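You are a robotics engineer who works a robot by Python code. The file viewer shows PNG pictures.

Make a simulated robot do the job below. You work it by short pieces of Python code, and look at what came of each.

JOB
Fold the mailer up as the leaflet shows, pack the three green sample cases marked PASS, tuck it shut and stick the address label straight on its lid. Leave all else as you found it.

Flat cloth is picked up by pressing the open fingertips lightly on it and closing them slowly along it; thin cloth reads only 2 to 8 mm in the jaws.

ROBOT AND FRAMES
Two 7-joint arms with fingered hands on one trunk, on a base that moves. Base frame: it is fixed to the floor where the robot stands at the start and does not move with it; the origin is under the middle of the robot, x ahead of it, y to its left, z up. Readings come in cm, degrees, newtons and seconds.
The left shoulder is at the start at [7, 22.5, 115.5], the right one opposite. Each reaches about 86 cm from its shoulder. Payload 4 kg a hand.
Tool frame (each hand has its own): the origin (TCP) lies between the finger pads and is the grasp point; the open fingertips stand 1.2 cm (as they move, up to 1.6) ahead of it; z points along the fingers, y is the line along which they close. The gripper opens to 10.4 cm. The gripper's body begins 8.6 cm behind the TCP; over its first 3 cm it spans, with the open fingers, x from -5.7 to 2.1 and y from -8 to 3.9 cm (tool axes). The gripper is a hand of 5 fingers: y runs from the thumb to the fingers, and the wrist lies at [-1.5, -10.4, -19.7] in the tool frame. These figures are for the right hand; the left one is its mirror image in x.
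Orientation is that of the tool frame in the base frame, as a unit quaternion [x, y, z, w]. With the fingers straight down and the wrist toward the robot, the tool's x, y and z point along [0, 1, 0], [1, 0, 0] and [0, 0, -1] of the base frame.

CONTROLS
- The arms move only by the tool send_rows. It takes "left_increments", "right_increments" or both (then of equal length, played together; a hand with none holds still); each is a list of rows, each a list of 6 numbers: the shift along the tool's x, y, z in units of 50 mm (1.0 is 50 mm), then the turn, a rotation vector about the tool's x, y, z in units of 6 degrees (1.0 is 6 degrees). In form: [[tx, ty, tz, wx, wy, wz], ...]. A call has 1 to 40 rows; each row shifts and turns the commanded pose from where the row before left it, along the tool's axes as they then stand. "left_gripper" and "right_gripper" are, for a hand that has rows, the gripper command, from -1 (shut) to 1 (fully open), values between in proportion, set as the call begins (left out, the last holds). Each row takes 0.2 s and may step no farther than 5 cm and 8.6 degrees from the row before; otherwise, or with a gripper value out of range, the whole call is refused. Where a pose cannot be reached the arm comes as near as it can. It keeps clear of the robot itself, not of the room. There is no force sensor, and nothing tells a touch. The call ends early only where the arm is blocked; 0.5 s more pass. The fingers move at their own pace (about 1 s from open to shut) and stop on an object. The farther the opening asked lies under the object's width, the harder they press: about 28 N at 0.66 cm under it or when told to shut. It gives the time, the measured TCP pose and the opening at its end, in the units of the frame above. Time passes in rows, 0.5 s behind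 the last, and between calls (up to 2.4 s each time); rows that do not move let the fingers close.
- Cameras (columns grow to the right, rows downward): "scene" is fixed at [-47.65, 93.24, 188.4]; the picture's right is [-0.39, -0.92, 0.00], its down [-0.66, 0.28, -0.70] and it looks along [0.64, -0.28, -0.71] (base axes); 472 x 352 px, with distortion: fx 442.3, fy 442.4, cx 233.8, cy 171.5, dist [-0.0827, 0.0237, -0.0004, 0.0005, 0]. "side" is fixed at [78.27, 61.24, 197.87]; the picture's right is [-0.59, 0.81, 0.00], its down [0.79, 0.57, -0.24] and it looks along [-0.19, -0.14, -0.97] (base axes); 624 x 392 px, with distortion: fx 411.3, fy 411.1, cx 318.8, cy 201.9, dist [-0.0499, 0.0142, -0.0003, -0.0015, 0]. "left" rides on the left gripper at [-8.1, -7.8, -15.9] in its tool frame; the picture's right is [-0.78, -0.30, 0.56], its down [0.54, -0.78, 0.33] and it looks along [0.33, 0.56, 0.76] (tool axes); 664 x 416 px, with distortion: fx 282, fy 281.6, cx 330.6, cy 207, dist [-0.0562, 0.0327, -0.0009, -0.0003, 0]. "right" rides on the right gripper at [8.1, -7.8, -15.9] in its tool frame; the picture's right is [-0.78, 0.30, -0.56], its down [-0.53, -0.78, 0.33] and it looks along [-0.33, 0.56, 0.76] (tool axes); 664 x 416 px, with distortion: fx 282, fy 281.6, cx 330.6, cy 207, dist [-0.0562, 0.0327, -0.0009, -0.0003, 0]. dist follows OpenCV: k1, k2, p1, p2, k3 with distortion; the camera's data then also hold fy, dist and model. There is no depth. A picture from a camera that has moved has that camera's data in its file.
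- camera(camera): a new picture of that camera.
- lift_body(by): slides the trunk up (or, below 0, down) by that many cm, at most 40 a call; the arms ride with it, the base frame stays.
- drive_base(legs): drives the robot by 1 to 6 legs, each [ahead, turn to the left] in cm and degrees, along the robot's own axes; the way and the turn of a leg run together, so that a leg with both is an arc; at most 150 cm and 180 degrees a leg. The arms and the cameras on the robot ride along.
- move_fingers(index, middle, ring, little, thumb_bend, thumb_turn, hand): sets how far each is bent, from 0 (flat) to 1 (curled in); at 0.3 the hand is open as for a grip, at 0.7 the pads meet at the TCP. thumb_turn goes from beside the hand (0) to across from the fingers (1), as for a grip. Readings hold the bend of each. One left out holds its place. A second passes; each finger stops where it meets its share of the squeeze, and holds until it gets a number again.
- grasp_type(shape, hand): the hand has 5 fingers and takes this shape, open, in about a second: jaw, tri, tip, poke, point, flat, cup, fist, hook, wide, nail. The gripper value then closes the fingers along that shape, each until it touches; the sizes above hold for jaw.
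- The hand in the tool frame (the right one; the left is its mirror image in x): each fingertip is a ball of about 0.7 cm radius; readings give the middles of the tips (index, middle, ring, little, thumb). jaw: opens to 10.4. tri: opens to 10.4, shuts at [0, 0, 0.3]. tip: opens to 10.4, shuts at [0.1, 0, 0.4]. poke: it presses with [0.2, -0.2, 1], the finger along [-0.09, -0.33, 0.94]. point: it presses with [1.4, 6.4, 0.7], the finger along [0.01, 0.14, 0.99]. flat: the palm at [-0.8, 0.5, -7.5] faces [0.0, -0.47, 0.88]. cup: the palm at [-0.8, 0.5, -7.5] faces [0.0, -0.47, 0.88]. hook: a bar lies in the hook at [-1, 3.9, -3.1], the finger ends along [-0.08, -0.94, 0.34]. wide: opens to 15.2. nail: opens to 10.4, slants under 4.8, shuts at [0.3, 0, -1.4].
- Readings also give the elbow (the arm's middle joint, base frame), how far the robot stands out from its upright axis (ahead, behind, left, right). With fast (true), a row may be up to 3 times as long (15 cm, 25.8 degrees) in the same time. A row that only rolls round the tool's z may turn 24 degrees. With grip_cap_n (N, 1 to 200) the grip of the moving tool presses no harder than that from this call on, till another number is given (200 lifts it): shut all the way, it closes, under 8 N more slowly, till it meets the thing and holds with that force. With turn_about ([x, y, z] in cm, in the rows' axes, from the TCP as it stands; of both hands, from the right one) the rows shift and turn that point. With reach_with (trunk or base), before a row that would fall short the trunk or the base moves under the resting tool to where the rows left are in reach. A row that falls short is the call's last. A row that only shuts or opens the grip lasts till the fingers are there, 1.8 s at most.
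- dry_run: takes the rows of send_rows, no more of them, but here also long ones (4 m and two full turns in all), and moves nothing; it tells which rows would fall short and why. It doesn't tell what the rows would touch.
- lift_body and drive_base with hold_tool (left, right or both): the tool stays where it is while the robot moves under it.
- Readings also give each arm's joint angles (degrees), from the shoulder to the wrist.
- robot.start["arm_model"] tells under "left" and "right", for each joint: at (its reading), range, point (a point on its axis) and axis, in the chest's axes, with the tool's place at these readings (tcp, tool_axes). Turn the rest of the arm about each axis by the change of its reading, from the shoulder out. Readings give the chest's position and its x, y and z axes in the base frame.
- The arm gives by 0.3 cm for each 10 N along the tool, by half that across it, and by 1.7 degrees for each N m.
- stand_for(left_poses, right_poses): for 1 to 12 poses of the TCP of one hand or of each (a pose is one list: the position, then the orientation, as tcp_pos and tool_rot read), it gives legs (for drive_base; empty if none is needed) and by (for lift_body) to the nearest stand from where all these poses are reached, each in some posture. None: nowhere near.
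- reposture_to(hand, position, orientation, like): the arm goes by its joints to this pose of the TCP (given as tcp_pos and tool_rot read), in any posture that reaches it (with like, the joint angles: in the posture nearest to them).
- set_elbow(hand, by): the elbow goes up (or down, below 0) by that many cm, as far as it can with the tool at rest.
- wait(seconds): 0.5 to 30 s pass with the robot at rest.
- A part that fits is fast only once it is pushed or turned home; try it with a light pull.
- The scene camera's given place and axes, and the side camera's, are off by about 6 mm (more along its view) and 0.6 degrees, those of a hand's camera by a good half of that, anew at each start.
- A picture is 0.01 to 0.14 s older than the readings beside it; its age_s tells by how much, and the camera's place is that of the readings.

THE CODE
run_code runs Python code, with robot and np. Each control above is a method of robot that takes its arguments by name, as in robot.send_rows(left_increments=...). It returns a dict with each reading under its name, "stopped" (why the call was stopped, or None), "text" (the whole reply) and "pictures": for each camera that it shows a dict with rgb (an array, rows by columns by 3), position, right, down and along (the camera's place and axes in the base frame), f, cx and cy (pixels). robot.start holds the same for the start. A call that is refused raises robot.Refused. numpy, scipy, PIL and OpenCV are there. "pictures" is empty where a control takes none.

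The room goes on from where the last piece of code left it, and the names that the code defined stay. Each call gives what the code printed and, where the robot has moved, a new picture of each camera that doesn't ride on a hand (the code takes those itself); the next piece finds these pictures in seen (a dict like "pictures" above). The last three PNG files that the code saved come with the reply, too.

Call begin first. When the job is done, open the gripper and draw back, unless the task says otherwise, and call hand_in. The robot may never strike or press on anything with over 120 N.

Request:
begin()

```text
The code runs in /workdir/runs/start0.
time_s: 0.0
left_tcp_pos: [38.89, 38.95, 104.88]
left_tool_rot: [0.707, 0.707, -0.001, 0.0]
left_opening: 10.34
left_shape: jaw
left_bend: [0.3, 0.3, 0.3, 0.3, 0.3, 0.97]
left_fingertips: [[-0.62, 5.86, 0.26], [1.07, 5.91, 0.41], [2.74, 6.02, -0.02], [4.35, 5.71, -1.93], [-0.01, -5.9, 0.2]]
left_joint angles: [-6.1, 71.6, 38.9, 132.5, 76.4, -94.8, 29.8]
left_elbow: [7.36, 54.21, 106.11]
right_tcp_pos: [50.38, 0.04, 108.66]
right_tool_rot: [0.708, 0.707, -0.001, 0.0]
right_opening: 10.37
right_shape: jaw
right_bend: [0.3, 0.3, 0.3, 0.3, 0.3, 0.97]
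right_fingertips: [[0.55, 5.81, 0.26], [-1.13, 5.87, 0.39], [-2.85, 5.85, 0.0], [-4.27, 5.71, -1.92], [0.06, -5.92, 0.25]]
right_joint angles: [105.7, 20.4, -83.7, 107.2, -109.4, 94.5, -95.0]
right_elbow: [37.3, -32.11, 124.21]
trunk travel left (down, up): [-65.0, 29.0]
robot x, y, heading: [0.08, 0.44, 0.1]
stands out: [58.1, 27.0, 61.7, 38.1]
chest position: [-0.01, 0.04, 115.47]
chest axes: [[1.0, 0.0, -0.0002], [0.0, 1.0, -0.0002], [0.0002, 0.0002, 1.0]]
at 0 s; pictures: scene, side
```

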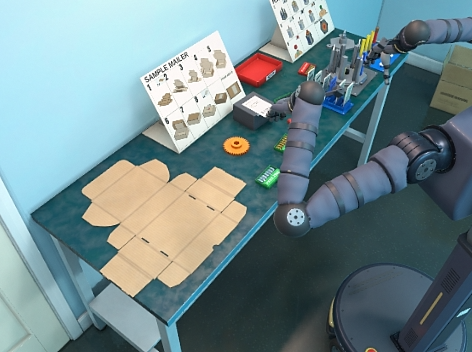

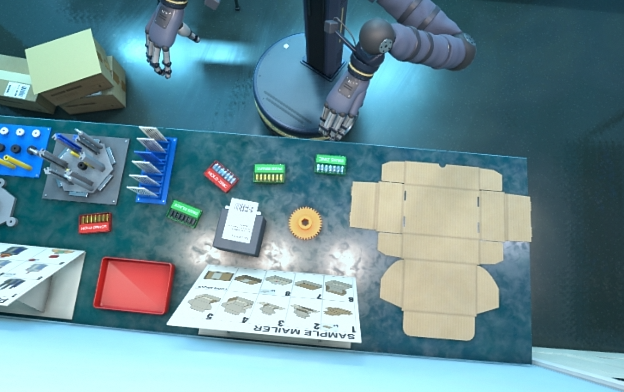

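```python
import numpy as np, cv2, json
from PIL import Image
print(robot.start.keys())
print(robot.start['arm_model'])
pics={}
for c in ['scene','side','left','right']:
    r=robot.camera(camera=c)
    p=r['pictures'][c]
    pics[c]=p
    print(c,{k:v for k,v in p.items() if k!='rgb'})
def save(name,img,s=1):
    if s!=1: img=cv2.resize(img,None,fx=s,fy=s,interpolation=cv2.INTER_CUBIC)
    Image.fromarray(img).save(name)
save('side.png',pics['side']['rgb'],2.5)
save('left.png',pics['left']['rgb'],2)
save('right.png',pics['right']['rgb'],2)
```

```text
dict_keys(['stopped', 'text', 'time_s', 'left_tcp_pos', 'left_tool_rot', 'left_opening', 'left_shape', 'left_bend', 'left_fingertips', 'left_joint angles', 'left_elbow', 'right_tcp_pos', 'right_tool_rot', 'right_opening', 'right_shape', 'right_bend', 'right_fingertips', 'right_joint angles', 'right_elbow', 'trunk travel left (down, up)', 'robot x, y, heading', 'stands out', 'chest position', 'chest axes', 'pictures', 'arm_model'])
{'left': {'at': [-6.12, 71.61, 38.91, 132.53, 76.35, -94.83, 29.79], 'range': [[-66.0, 170.0], [-23.0, 147.0], [-147.0, 147.0], [2.0, 144.0], [-164.0, 164.0], [-115.0, 115.0], [-172.0, 172.0]], 'point': [[6.98, 15.48, 0.01], [6.98, 22.48, 0.01], [6.65, 31.88, -3.09], [7.55, 54.19, -9.31], [14.98, 50.94, -3.26], [28.46, 40.5, 9.13], [31.77, 40.5, 4.74]], 'axis': [[0.0, -1.0, -0.0002], [0.9943, 0.0, -0.1065], [0.0336, -0.949, 0.3135], [0.5459, -0.2453, -0.8011], [-0.6397, 0.4955, -0.5876], [-0.397, -0.8676, -0.2994], [-0.602, -0.0001, 0.7985]], 'slides': [False, False, False, False, False, False, False], 'tcp': [38.91, 39.0, -10.59], 'tool_axes': [[0.0004, 1.0, 0.0004], [1.0, -0.0004, 0.0002], [0.0002, 0.0004, -1.0]]}, 'right': {'at': [105.74, 20.41, -83.73, 107.25, -109.43, 94.47, -94.99], 'range':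 [[-66.0, 170.0], [-23.0, 147.0], [-147.0, 147.0], [2.0, 144.0], [-164.0, 164.0], [-115.0, 115.0], [-172.0, 172.0]], 'point': [[6.98, -15.52, 0.01], [6.98, -22.52, 0.0], [15.91, -25.97, 2.52], [37.36, -32.17, 8.8], [39.49, -22.43, 10.54], [39.97, -1.49, 12.96], [43.28, -1.49, 8.57]], 'axis': [[0.0, -1.0, -0.0002], [0.2714, 0.0002, -0.9625], [0.902, -0.3488, 0.2543], [-0.3065, -0.1025, 0.9464], [0.0229, 0.9931, 0.115], [-0.7955, 0.0878, -0.5996], [0.6019, 0.0001, -0.7986]], 'slides': [False, False, False, False, False, False, False], 'tcp': [50.42, 0.01, -6.76], 'tool_axes': [[0.0006, 1.0, 0.0005], [1.0, -0.0006, 0.0001], [0.0001, 0.0005, -1.0]]}}
scene {'position': array([-47.65,  93.24, 188.4 ]), 'right': array([-0.3925, -0.9197,  0.    ]), 'down': array([-0.6562,  0.28  , -0.7007]), 'along': array([ 0.6445, -0.275 , -0.7134]), 'f': 442.3, 'cx': 233.8, 'cy': 171.5, 'fy': 442.4, 'dist': array([-0.0827,  0.0237, -0.0004,  0.0005,  0.    ]), 'model': 'radial', 'age_s': 0.083}
side {'position': array([ 78.27,  61.24, 197.87]), 'right': array([-0.588 ,  0.8089,  0.    ]), 'down': array([ 0.7861,  0.5714, -0.2356]), 'along': array([-0.1906, -0.1385, -0.9718]), 'f': 411.3, 'cx': 318.8, 'cy': 201.9, 'fy': 411.1, 'dist': array([-0.0499,  0.0142, -0.0003, -0.0015,  0.    ]), 'model': 'radial', 'age_s': 0.073}
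left {'position': array([ 31.05,  30.93, 120.89]), 'right': array([-0.2967, -0.777 , -0.5552]), 'down': array([-0.7772,  0.5343, -0.3325]), 'along': array([ 0.555 ,  0.3328, -0.7624]), 'f': 282.0, 'cx': 330.6, 'cy': 207.0, 'fy': 281.6, 'dist': array([-0.0562,  0.0327, -0.0009, -0.0003,  0.    ]), 'model': 'radial', 'age_s': 0.071}
right {'position': array([ 42.79,   8.22, 124.78]), 'right': array([ 0.2961, -0.7759,  0.5571]), 'down': array([-0.7772, -0.5348, -0.3318]), 'along': array([ 0.5554, -0.3347, -0.7613]), 'f': 282.0, 'cx': 330.6, 'cy': 207.0, 'fy': 281.6, 'dist': array([-0.0562,  0.0327, -0.0009, -0.0003,  0.    ]), 'model': 'radial', 'age_s': 0.067}
at 0 s; pictures: side.png, left.png, right.png
```

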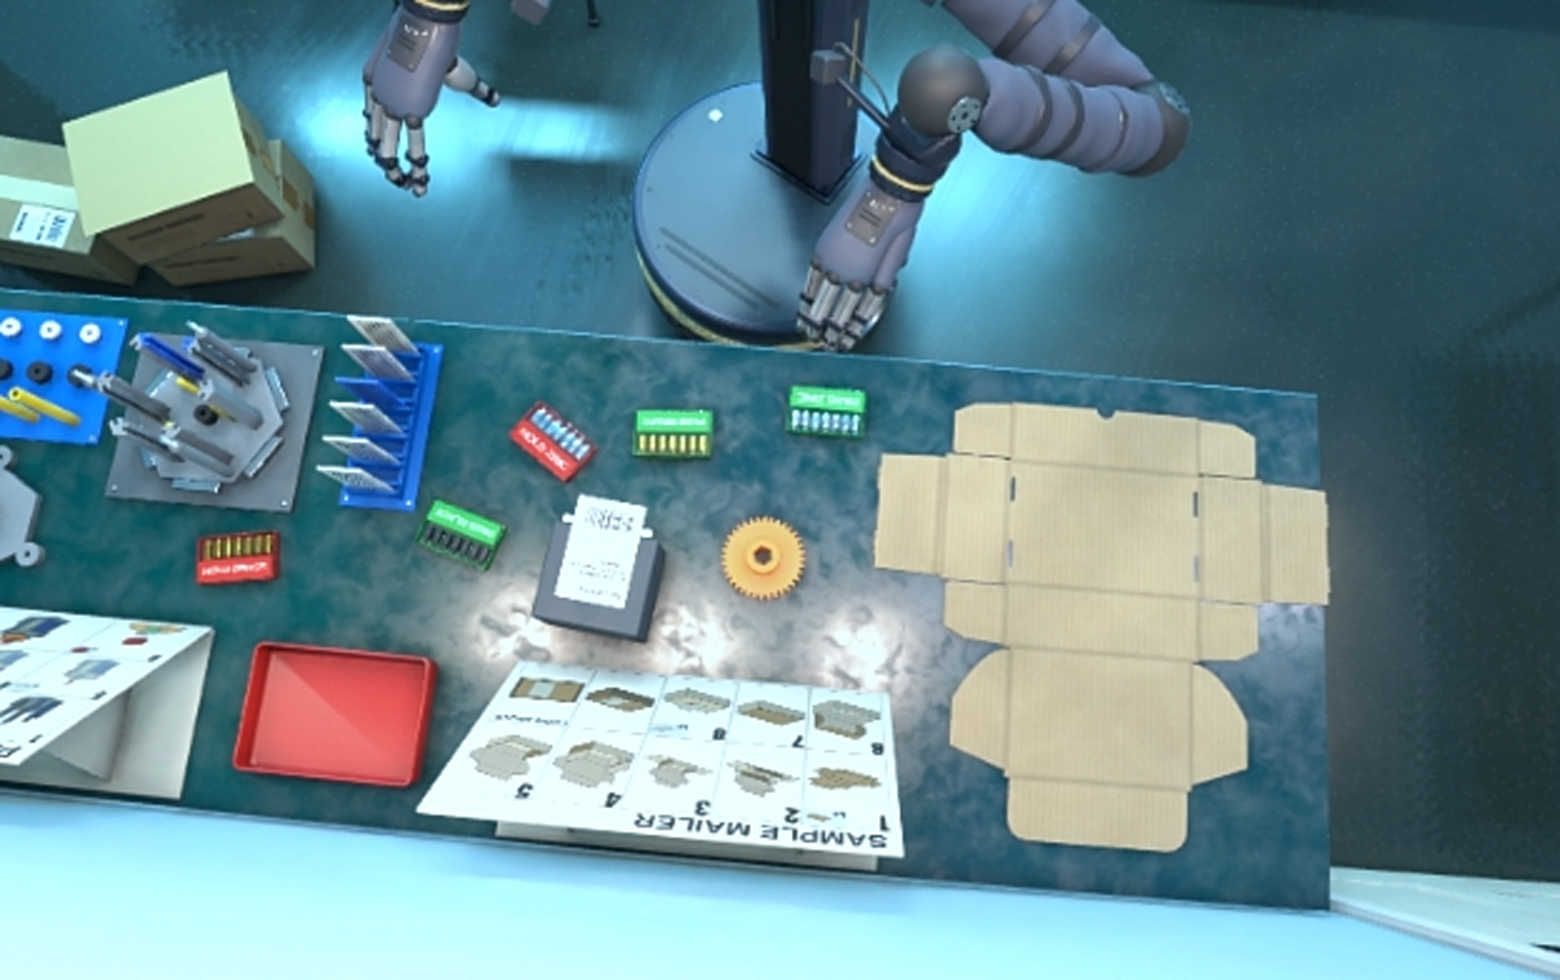

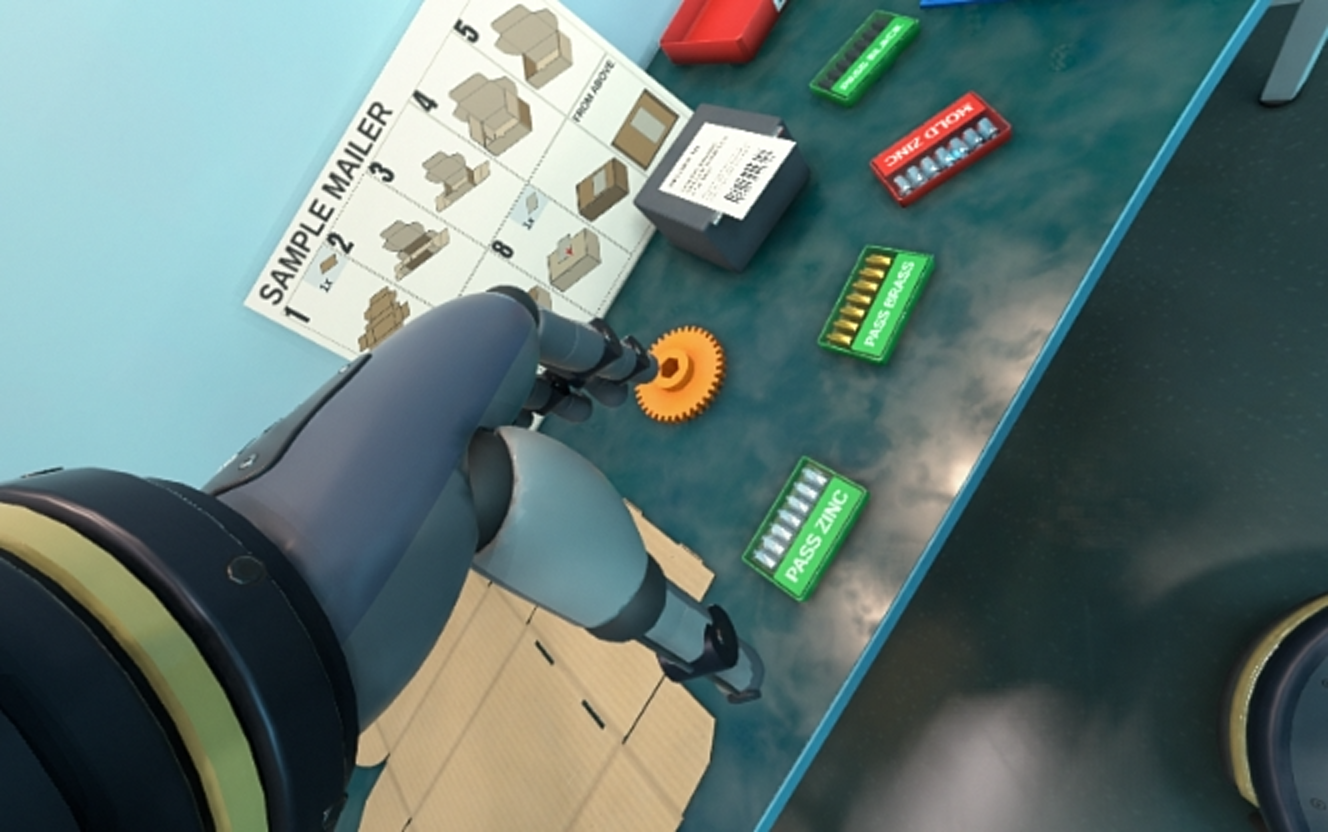

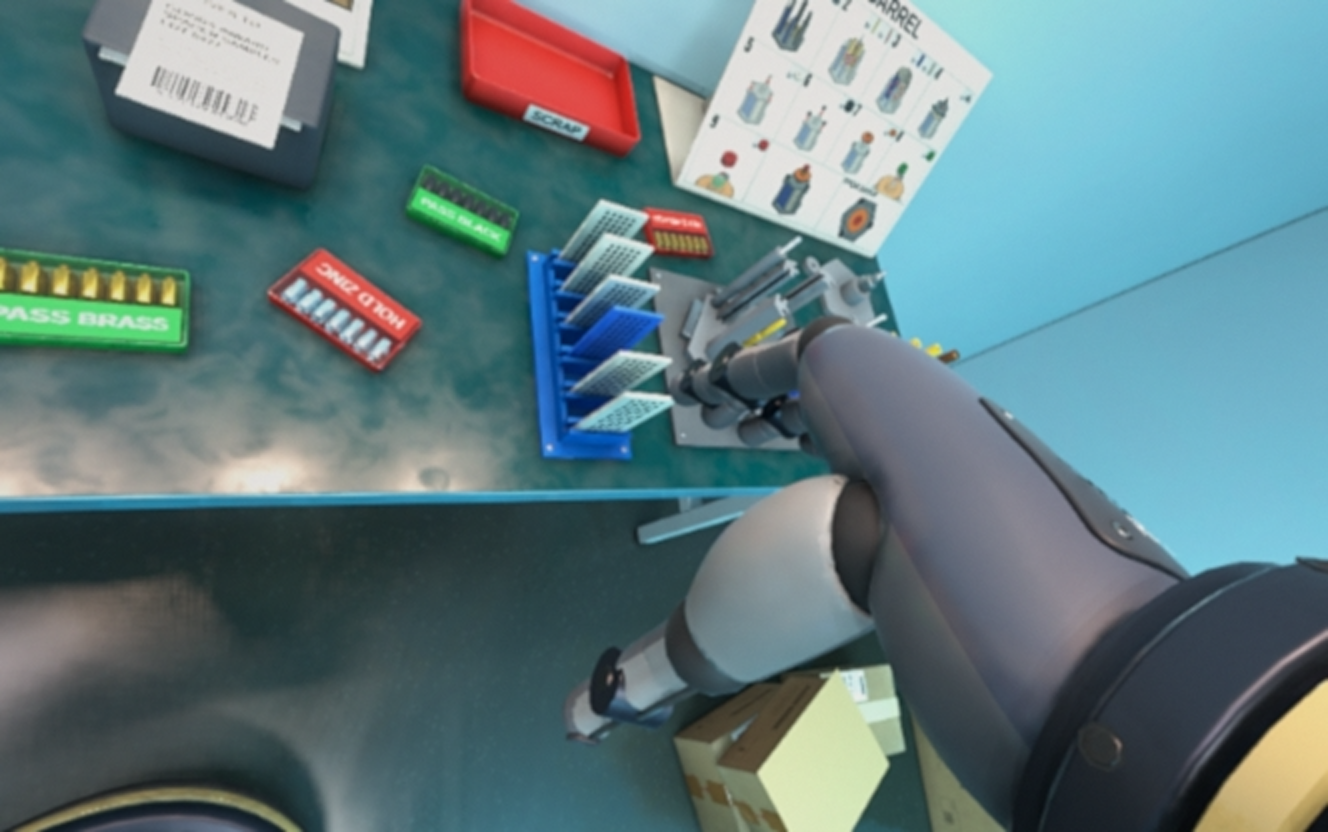

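```python
from scipy.spatial.transform import Rotation as Rot, Slerp
np.set_printoptions(precision=2,suppress=True,linewidth=160)
def Kmat(p): return np.array([[p['f'],0,p['cx']],[0,p.get('fy',p['f']),p['cy']],[0,0,1.]])
def Rcam(p): return np.array([p['right'],p['down'],p['along']],float)
def ray(p,uv):
    x=cv2.undistortPointsIter(np.array([[uv]],float),Kmat(p),np.array(p['dist'],float),None,None,(cv2.TERM_CRITERIA_COUNT|cv2.TERM_CRITERIA_EPS,50,1e-9))[0,0]
    d=Rcam(p).T@np.array([x[0],x[1],1]); return np.array(p['position'],float),d/np.linalg.norm(d)
def onz(p,uv,z):
    o,d=ray(p,uv); return o+d*(z-o[2])/d[2]
def proj(p,X):
    X=np.atleast_2d(np.array(X,float)); c=(X-p['position'])@Rcam(p).T
    x=c[:,0]/c[:,2]; y=c[:,1]/c[:,2]; k1,k2,p1,p2,k3=p['dist']; r2=x*x+y*y
    f=1+k1*r2+k2*r2**2+k3*r2**3
    xd=x*f+2*p1*x*y+p2*(r2+2*x*x); yd=y*f+p1*(r2+2*y*y)+2*p2*x*y
    return np.stack([p['f']*xd+p['cx'],p['fy']*yd+p['cy']],1)
def tri(obs):
    A=np.zeros((3,3));b=np.zeros(3)
    rs=[ray(p,uv) for p,uv in obs]
    for o,d in rs:
        M=np.eye(3)-np.outer(d,d);A+=M;b+=M@o
    X=np.linalg.solve(A,b)
    return X,[round(float(np.linalg.norm(np.cross(X-o,d))),2) for o,d in rs]
S,SC,L,R=pics['side'],pics['scene'],pics['left'],pics['right']
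def s25(u,v): return ((u+.5)/2.5-.5,(v+.5)/2.5-.5)
def s2(u,v): return ((u+.5)/2-.5,(v+.5)/2-.5)
print('gear',tri([(S,s25(763,555)),(L,s2(671,369)),(SC,(236,144))]))
print('corner front left',tri([(S,s25(1317,394)),(SC,(167,323))]))
print('corner back left',tri([(S,s25(1329,909)),(SC,(31,214))]))
print('slot',tri([(S,s25(1012,489)),(L,s2(594,713))]))
print('slot',tri([(S,s25(1011,553)),(L,s2(544,652))]))
print('blue screw',tri([(S,s25(436,349)),(R,s2(549,449))]))
save('scene.png',SC['rgb'],3)
save('leaf.png',L['rgb'][0:200,110:370],5)
```

```text
gear (array([62.62, 45.27, 81.35]), [0.43, 0.77, 0.79])
corner front left (array([ 6.28, 88.43, 79.97]), [0.6, 0.6])
corner back left (array([ 57.79, 118.35,  80.4 ]), [0.03, 0.03])
slot (array([38.91, 63.78, 80.82]), [0.08, 0.08])
slot (array([45.48, 67.86, 80.91]), [0.13, 0.13])
blue screw (array([65.22, -2.61, 80.52]), [0.35, 0.35])
at 0 s; pictures: scene.png, leaf.png
```

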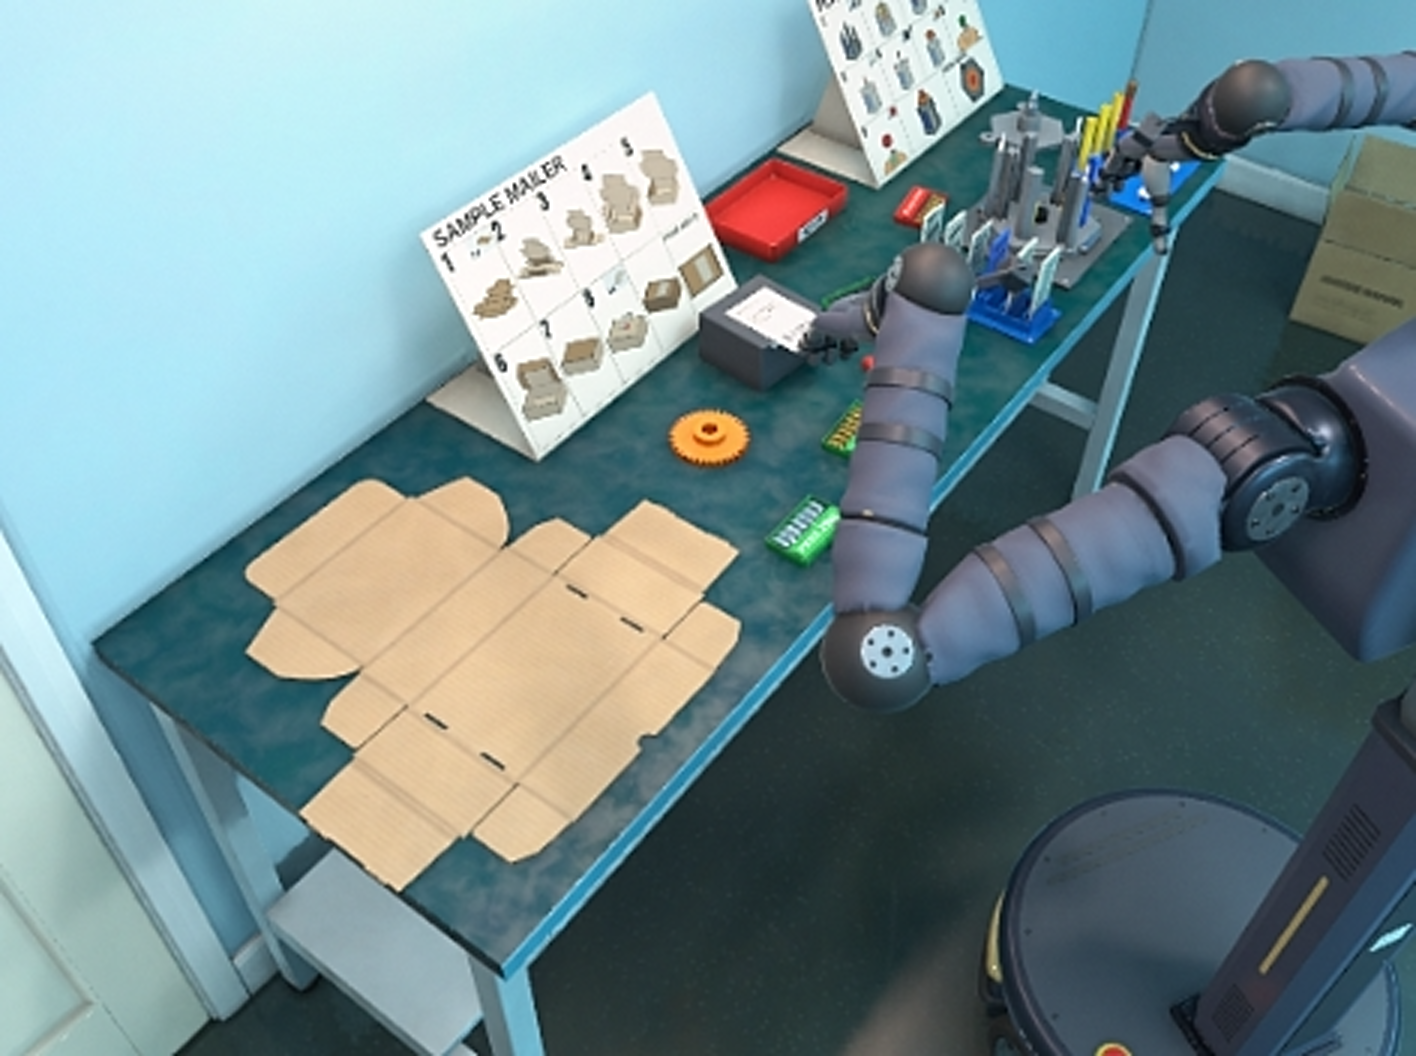

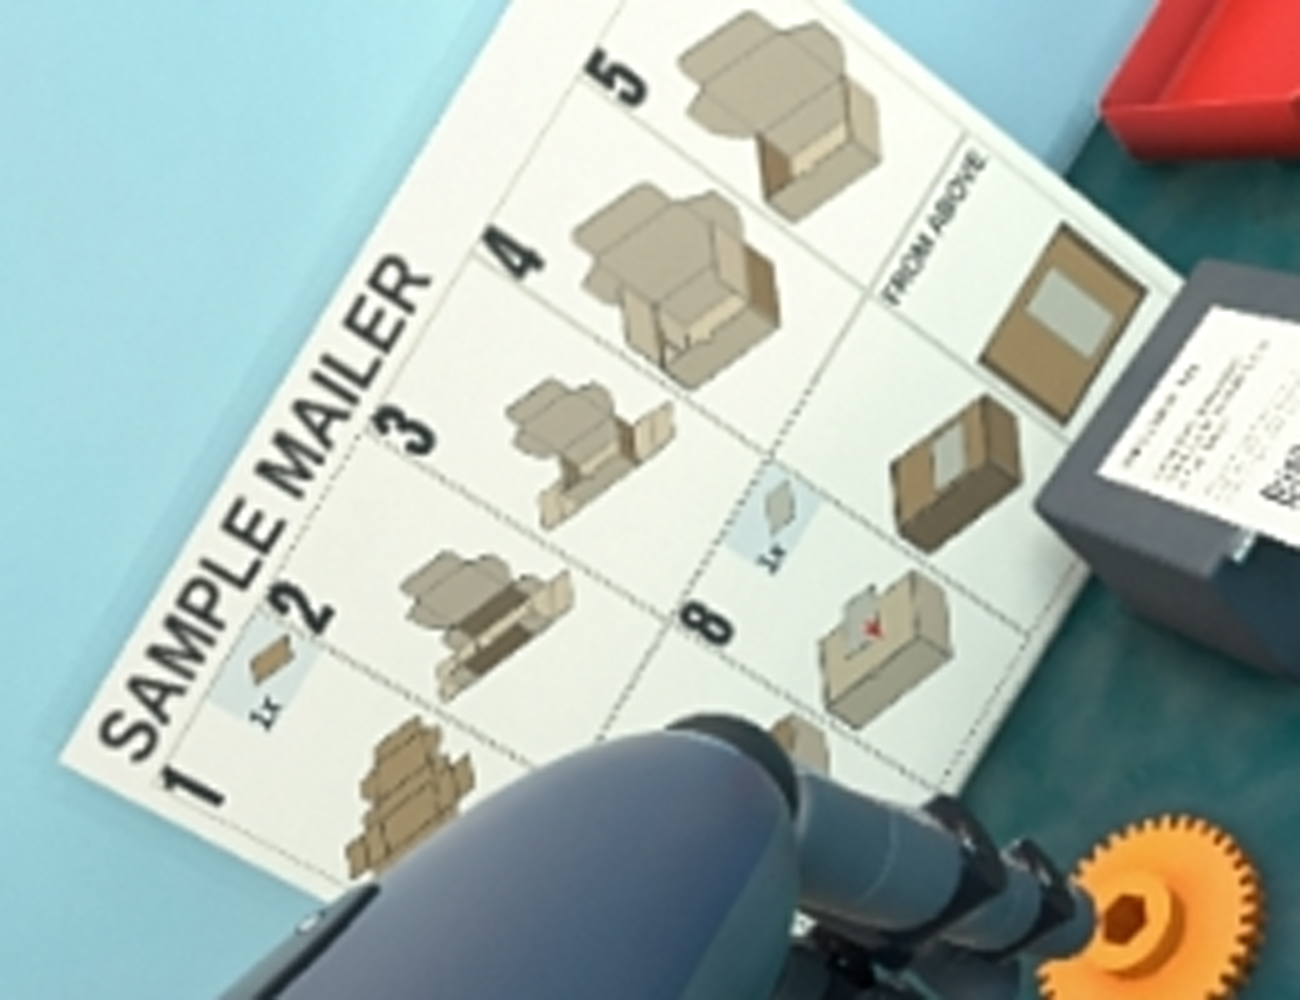

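```python
print([onz(S,s25(*q),80.3) for q in [(1317,394),(0,291),(600,335),(1329,909)]])
a=onz(S,s25(1317,394),80.3);b=onz(S,s25(0,291),80.3)
d=a-b;print(np.degrees(np.arctan2(-d[0],d[1])))
TH=np.radians(31.3)
def mkW(th,o):
    global RW,OW
    RW=Rot.from_euler('z',th).as_matrix(); OW=np.array(o,float)
mkW(TH,[0,0,0])
def w2b(X): return np.array(X,float)@RW.T+OW
def b2w(X): return (np.array(X,float)-OW)@RW
def ortho(p,xr,yr,z,res=10,grid=5):
    # picture: up = +x(W), left = +y(W)
    xs=np.arange(xr[1],xr[0],-1/res); ys=np.arange(yr[1],yr[0],-1/res)
    Y,X=np.meshgrid(ys,xs)
    P=w2b(np.stack([X.ravel(),Y.ravel(),np.full(X.size,z)],1))
    uv=proj(p,P).astype(np.float32)
    c=(P-p['position'])@Rcam(p).T
    bad=(c[:,2]<=0)|(np.hypot(c[:,0],c[:,1])>1.6*c[:,2]); uv[bad]=-10
    im=cv2.remap(p['rgb'],uv[:,0].reshape(X.shape),uv[:,1].reshape(X.shape),cv2.INTER_CUBIC)
    if grid:
        ov=im.copy()
        for x in np.arange(np.ceil(xr[0]/grid)*grid,xr[1],grid):
            r=int(round((xr[1]-x)*res)); cv2.line(ov,(0,r),(im.shape[1],r),(255,255,0),1)
        for y in np.arange(np.ceil(yr[0]/grid)*grid,yr[1],grid):
            c=int(round((yr[1]-y)*res)); cv2.line(ov,(c,0),(c,im.shape[0]),(255,255,0),1)
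        im=cv2.addWeighted(ov,.3,im,.7,0)
        for x in np.arange(np.ceil(xr[0]/grid)*grid,xr[1],grid):
            r=int(round((xr[1]-x)*res)); cv2.putText(im,'%g'%x,(0,r+4),0,.45,(255,0,0),1,cv2.LINE_AA)
        for y in np.arange(np.ceil(yr[0]/grid)*grid,yr[1],grid):
            c=int(round((yr[1]-y)*res)); cv2.putText(im,'%g'%y,(c-8,12),0,.45,(255,0,0),1,cv2.LINE_AA)
    return im
save('o.png',ortho(S,(45,115),(-45,80),80.4,12))
```

```text
[array([ 6.37, 87.76, 80.3 ]), array([ 92.11, -54.02,  80.3 ]), array([52.05, 12.15, 80.3 ]), array([ 57.77, 118.37,  80.3 ])]
31.16463636277222
at 0 s; pictures: o.png
```

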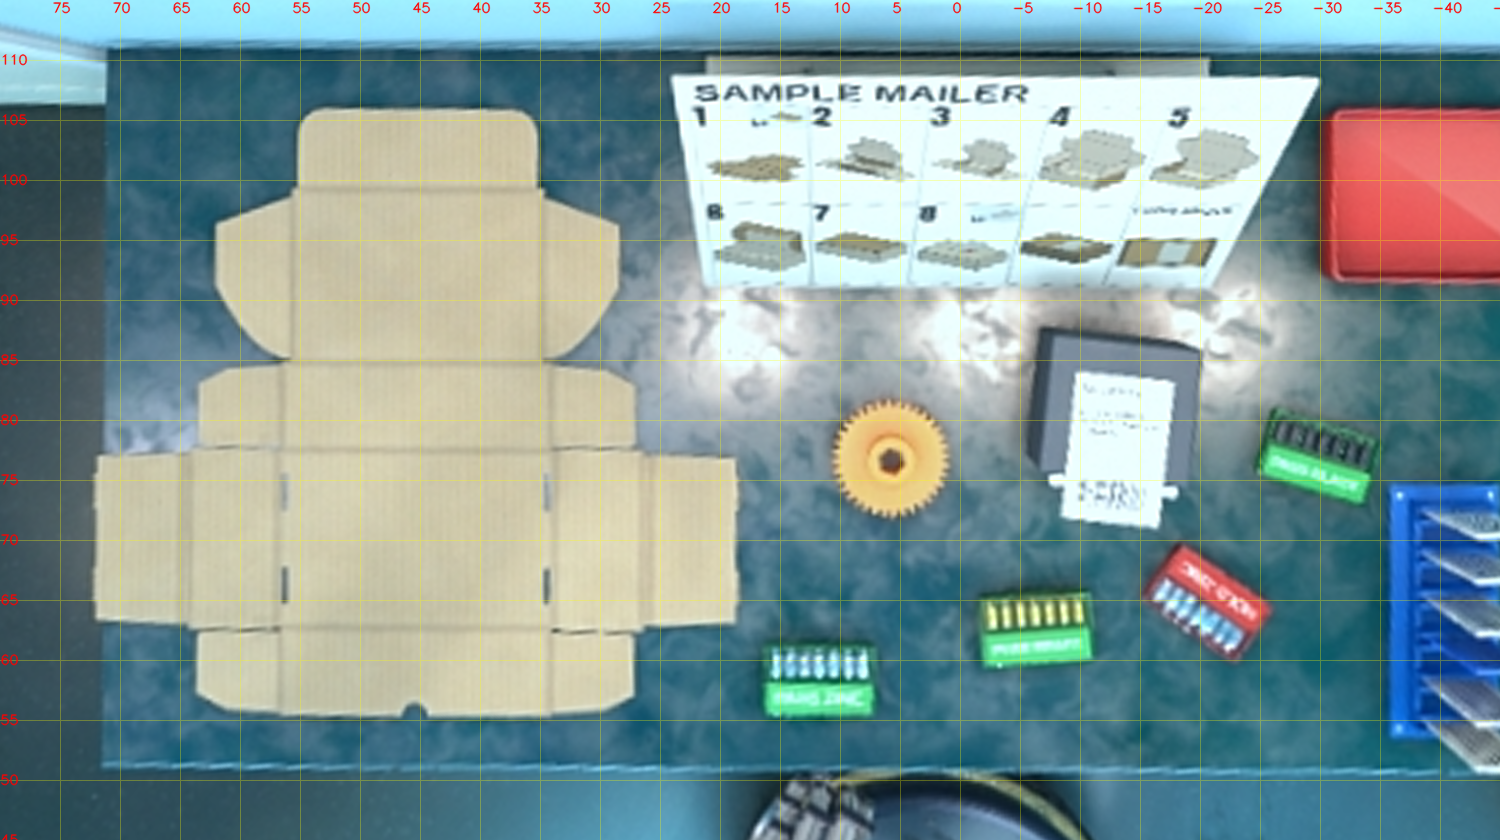

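```python
ST=dict(robot.start)
def upd(r):
    for k,v in r.items():
        if k not in('pictures','text'): ST[k]=v
    return r
RWr=Rot.from_matrix(RW)
def cur(h):
    return b2w(ST[h+'_tcp_pos']), Rot.from_matrix(RW).inv()*Rot.from_quat(ST[h+'_tool_rot'])
CMD={'left':cur('left'),'right':cur('right')}
def sync(h=None):
    for k in ([h] if h else ['left','right']): CMD[k]=cur(k)
def tobase(pose):
    return list(map(float,w2b(pose[0]))), list(map(float,(Rot.from_matrix(RW)*pose[1]).as_quat()))
def nseg(a,b,step,astep):
    return max(1,int(np.ceil(max(np.linalg.norm(np.array(b[0])-a[0])/step, np.degrees((a[1].inv()*b[1]).magnitude())/astep)-1e-9)))
def interp(a,b,n):
    rv=(a[1].inv()*b[1]).as_rotvec()
    return [(np.array(a[0])+(np.array(b[0])-a[0])*i/n, a[1]*Rot.from_rotvec(rv*i/n)) for i in range(1,n+1)]
def rows_of(start,poses):
    rows=[];p=start
    for q in poses:
        t=p[1].inv().apply(np.array(q[0])-p[0])/5; w=np.degrees((p[1].inv()*q[1]).as_rotvec())/6
        rows.append([float(x) for x in list(t)+list(w)]);p=q
    return rows
def plan(left,right,step,astep):
    W={}
    for h,x in(('left',left),('right',right)):
        if x is None: continue
        W[h]=[x] if isinstance(x,tuple) else list(x)
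    n=max(len(v) for v in W.values())
    for h in W: W[h]=W[h]+[W[h][-1]]*(n-len(W[h]))
    out={h:[] for h in W}; prev={h:CMD[h] for h in W}
    for i in range(n):
        k=max(nseg(prev[h],W[h][i],step,astep) for h in W)
        for h in W:
            out[h]+=interp(prev[h],W[h][i],k); prev[h]=W[h][i]
    return out
def show(hs=('left','right')):
    for h in hs:
        p,r=cur(h); c=CMD[h]
        print(h,'pos',p,'err',p-c[0],'aerr %.1f'%np.degrees((c[1].inv()*r).magnitude()),'open',ST[h+'_opening'],'q',np.round(ST[h+'_joint angles']).astype(int).tolist(),'elb',b2w(ST[h+'_elbow']).round(0))
def go(left=None,right=None,step=3,astep=7,lg=None,rg=None,quiet=False,**kw):
    out=plan(left,right,step,astep); n=len(next(iter(out.values())))
    for s in range(0,n,40):
        args=dict(kw)
        for h in out: args[h+'_increments']=rows_of(CMD[h],out[h][s:s+40])
        if lg is not None: args['left_gripper']=lg
        if rg is not None: args['right_gripper']=rg
        r=upd(robot.send_rows(**args))
        if r['stopped']:
            print('STOPPED',r['stopped']); sync(); show(out.keys()); return False
        for h in out: CMD[h]=out[h][s:s+40][-1]
    if not quiet: show(out.keys())
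    return True
def dry(left=None,right=None,step=4.5,astep=8):
    out=plan(left,right,step,astep)
    n=len(next(iter(out.values())))
    if n>40:
        idx=np.unique(np.linspace(0,n-1,40).round().astype(int)); out={h:[v[i] for i in idx] for h,v in out.items()}
    r=robot.dry_run(**{h+'_increments':rows_of(CMD[h],v) for h,v in out.items()})
    print(r['text'])
def cam(c):
    p=robot.camera(camera=c)['pictures'][c]; pics[c]=p; return p
CAMT={'left':(np.array([-8.1,-7.8,-15.9]),None),'right':(np.array([8.1,-7.8,-15.9]),None)}
for h in('left','right'):
    Rt=Rot.from_quat(robot.start[h+'_tool_rot'])
    CAMT[h]=(Rt.inv().apply(pics[h]['position']-np.array(robot.start[h+'_tcp_pos'])), Rt.inv().as_matrix()@Rcam(pics[h]).T)
    print(CAMT[h])
def unit(v): v=np.array(v,float); return v/np.linalg.norm(v)
def campose(h,pos,target,up=(0,0,1),roll=0):
    a=unit(np.array(target,float)-pos); r=unit(np.cross(a,up)); d=np.cross(a,r)
    Rc=np.stack([r,d,a],1)@Rot.from_euler('z',roll,degrees=True).as_matrix()
    Rt=Rot.from_matrix(Rc@np.linalg.inv(CAMT[h][1]))
    return (np.array(pos,float)-Rt.apply(CAMT[h][0]),Rt)
def ori(z,y):
    z=unit(z); y=np.array(y,float); y=unit(y-z*(y@z)); return Rot.from_matrix(np.stack([np.cross(y,z),y,z],1))
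DOWN=ori((0,0,-1),(1,0,0))
show()
# FK model
AM=robot.start['arm_model']
def fk(h,q,full=False):
    m=AM[h]; Rm=np.eye(3); t=np.zeros(3); pts=[];axs=[]
    for i in range(7):
        ax=Rm@np.array(m['axis'][i]); pt=Rm@np.array(m['point'][i])+t
        pts.append(pt);axs.append(ax)
        dR=Rot.from_rotvec(unit(ax)*np.radians(q[i]-m['at'][i])).as_matrix()
        Rm=dR@Rm; t=dR@(t-pt)+pt
    p=Rm@np.array(m['tcp'])+t; Rr=Rm@np.array(m['tool_axes']).T
    return (p,Rr,np.array(pts),np.array(axs)) if full else (p,Rr)
print(fk('left',[0,0,0,0,0,0,0],True))
```

```text
(array([ -8.04,  -7.86, -15.99]), array([[-0.78,  0.53,  0.33],
       [-0.3 , -0.78,  0.56],
       [ 0.56,  0.33,  0.76]]))
(array([  8.15,  -7.62, -16.12]), array([[-0.78, -0.54, -0.33],
       [ 0.3 , -0.78,  0.56],
       [-0.56,  0.33,  0.76]]))
left pos [ 53.47  13.08 104.88] err [0. 0. 0.] aerr 0.0 open 10.34 q [-6, 72, 39, 132, 76, -95, 30] elb [ 34.  42. 106.]
right pos [ 43.07 -26.14 108.66] err [0. 0. 0.] aerr 0.0 open 10.37 q [106, 20, -84, 107, -109, 94, -95] elb [ 15. -47. 124.]
(array([  3.47,  20.99, -86.02]), array([[ 0. ,  0.8, -0.6],
       [ 1. ,  0. ,  0. ],
       [ 0. , -0.6, -0.8]]), array([[  6.98,  15.48,   0.01],
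       [  6.98,  22.48,   0.01],
       [  6.98,  22.49,  -9.89],
       [  8.99,  22.49, -32.99],
       [  6.99,  22.49, -42.9 ],
       [  6.99,  22.49, -63.98],
       [  6.99,  22.49, -69.48]]), array([[ 0., -1., -0.],
       [ 1., -0.,  0.],
       [-0., -0.,  1.],
       [ 0., -1., -0.],
       [-0., -0.,  1.],
       [ 0., -1., -0.],
       [-0., -0.,  1.]]))
at 0 s; pictures: none, as the robot has not moved
```

```python
def rx(a): return Rot.from_euler('x',a,degrees=True)
def ry(a): return Rot.from_euler('y',a,degrees=True)
def rz(a): return Rot.from_euler('z',a,degrees=True)
def atcam(h,cpos,Rt): return (np.array(cpos,float)-Rt.apply(CAMT[h][0]),Rt)
Rt=ry(-8)*rz(-31)*DOWN
P=atcam('left',(68,8,112),Rt); print(P[0], Rt.apply(CAMT['left'][1][:,2]))
dry(left=P)
```

```text
[81.   10.84 97.68] [ 0.75 -0.   -0.66]
every row is in reach
left fingertips at the last pose, as now bent (base frame): [[69.4, 50.8, 98.1], [69.5, 52.5, 98.1], [69.6, 54.2, 98.7], [69.0, 55.6, 100.6], [57.8, 51.4, 96.8]]
at 0 s; pictures: scene, side
```

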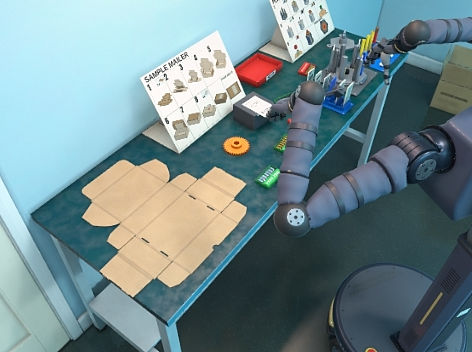

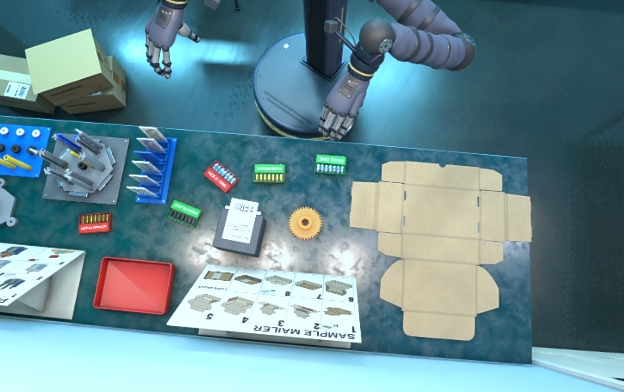

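```python
go(left=P)
p=cam('left'); save('l.png',p['rgb'],2); LF1=p
for q in [(21,91),(-21,91)]: pass
print('top corners',b2w(tri([(S,s25(903,856)),(SC,((419+.5)/3-.5,(233+.5)/3-.5))])[0]),b2w(tri([(S,s25(417,811)),(SC,((652+.5)/3-.5,(93+.5)/3-.5))])[0]))
```

```text
left pos [81.01 10.82 97.75] err [ 0.01 -0.03  0.07] aerr 0.1 open 10.41 q [-49, 119, 29, 77, 104, -29, 8] elb [ 44.  33. 125.]
top corners [106.34  21.2  105.91] [106.28 -21.51 104.38]
at 3 s; pictures: scene, side, l.png
```

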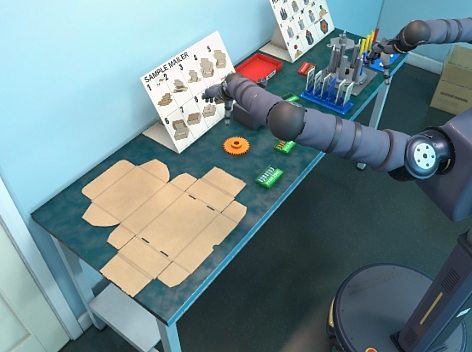

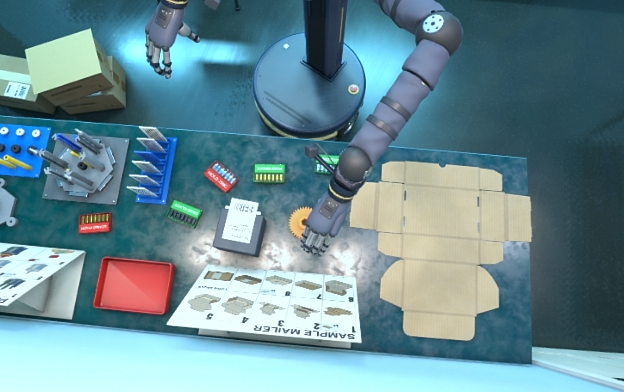

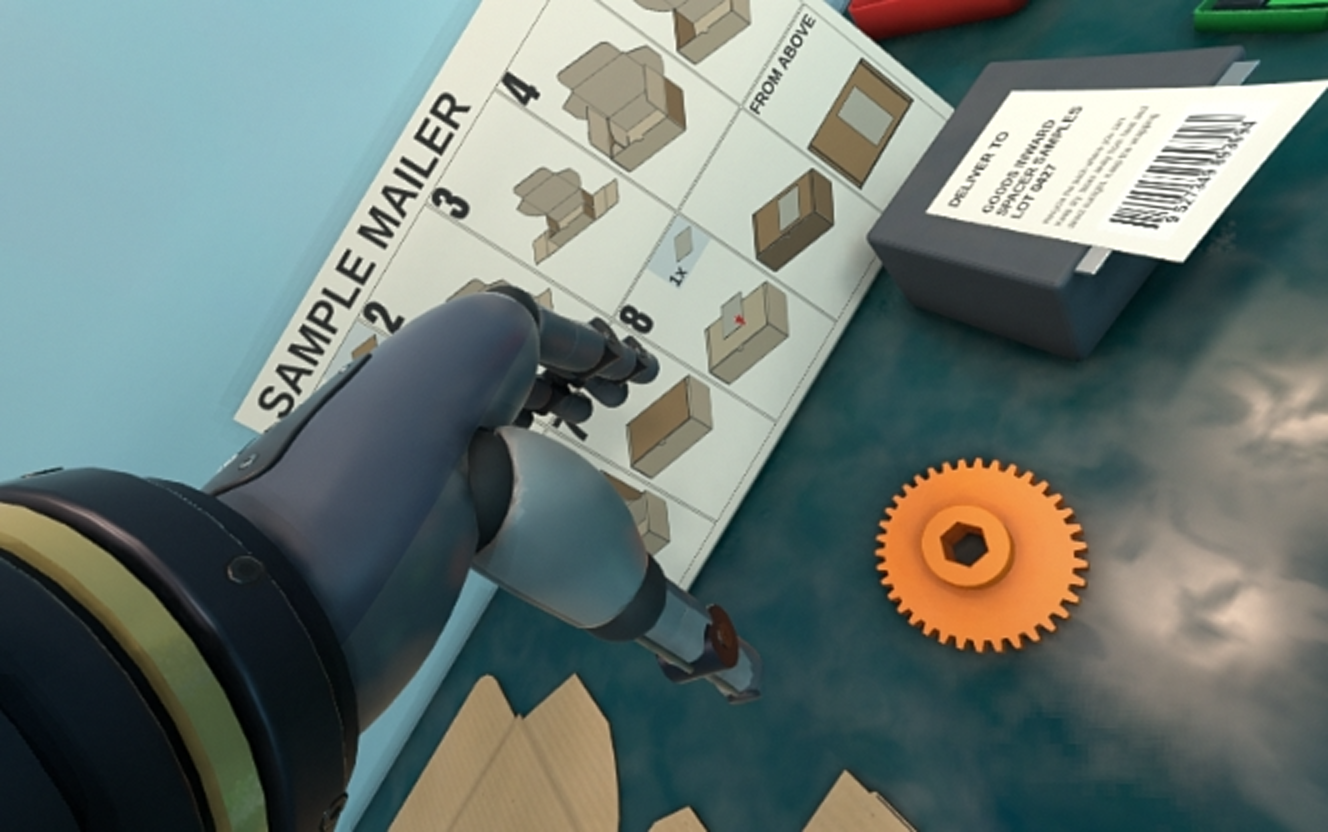

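```python
def planeview(p,o,ex,ey,w,h,res):
    xs=np.arange(0,w,1/res);ys=np.arange(0,h,1/res);X,Y=np.meshgrid(xs,ys)
    P=w2b(np.array(o,float)+X.ravel()[:,None]*unit(ex)+Y.ravel()[:,None]*unit(ey))
    uv=proj(p,P).astype(np.float32)
    c=(P-p['position'])@Rcam(p).T
    bad=(c[:,2]<=0)|(np.hypot(c[:,0],c[:,1])>1.6*c[:,2]); uv[bad]=-10
    return cv2.remap(p['rgb'],uv[:,0].reshape(X.shape),uv[:,1].reshape(X.shape),cv2.INTER_CUBIC)
def leaf(p): return planeview(p,(106.5,22,105.5),(0,-1,0),(-15.3,0,-25),44,31,35)
P1=atcam('left',(70,20,110),ry(-8)*rz(0)*DOWN)
P2=atcam('left',(80,18,106),rz(15)*ry(-10)*DOWN); print(P2[0])
go(left=[P1,P2],lg=-0.6)
p=cam('left'); save('l.png',p['rgb'],2); save('leaf.png',leaf(p)); save('leaf1.png',leaf(LF1))
```

```text
[88.08 28.49 91.62]
left pos [88.11 28.44 91.65] err [ 0.03 -0.06  0.03] aerr 0.2 open 2.0 q [-62, 122, 20, 57, 85, -27, 61] elb [ 46.  30. 122.]
at 5 s; pictures: scene, side, l.png, leaf.png, leaf1.png
```

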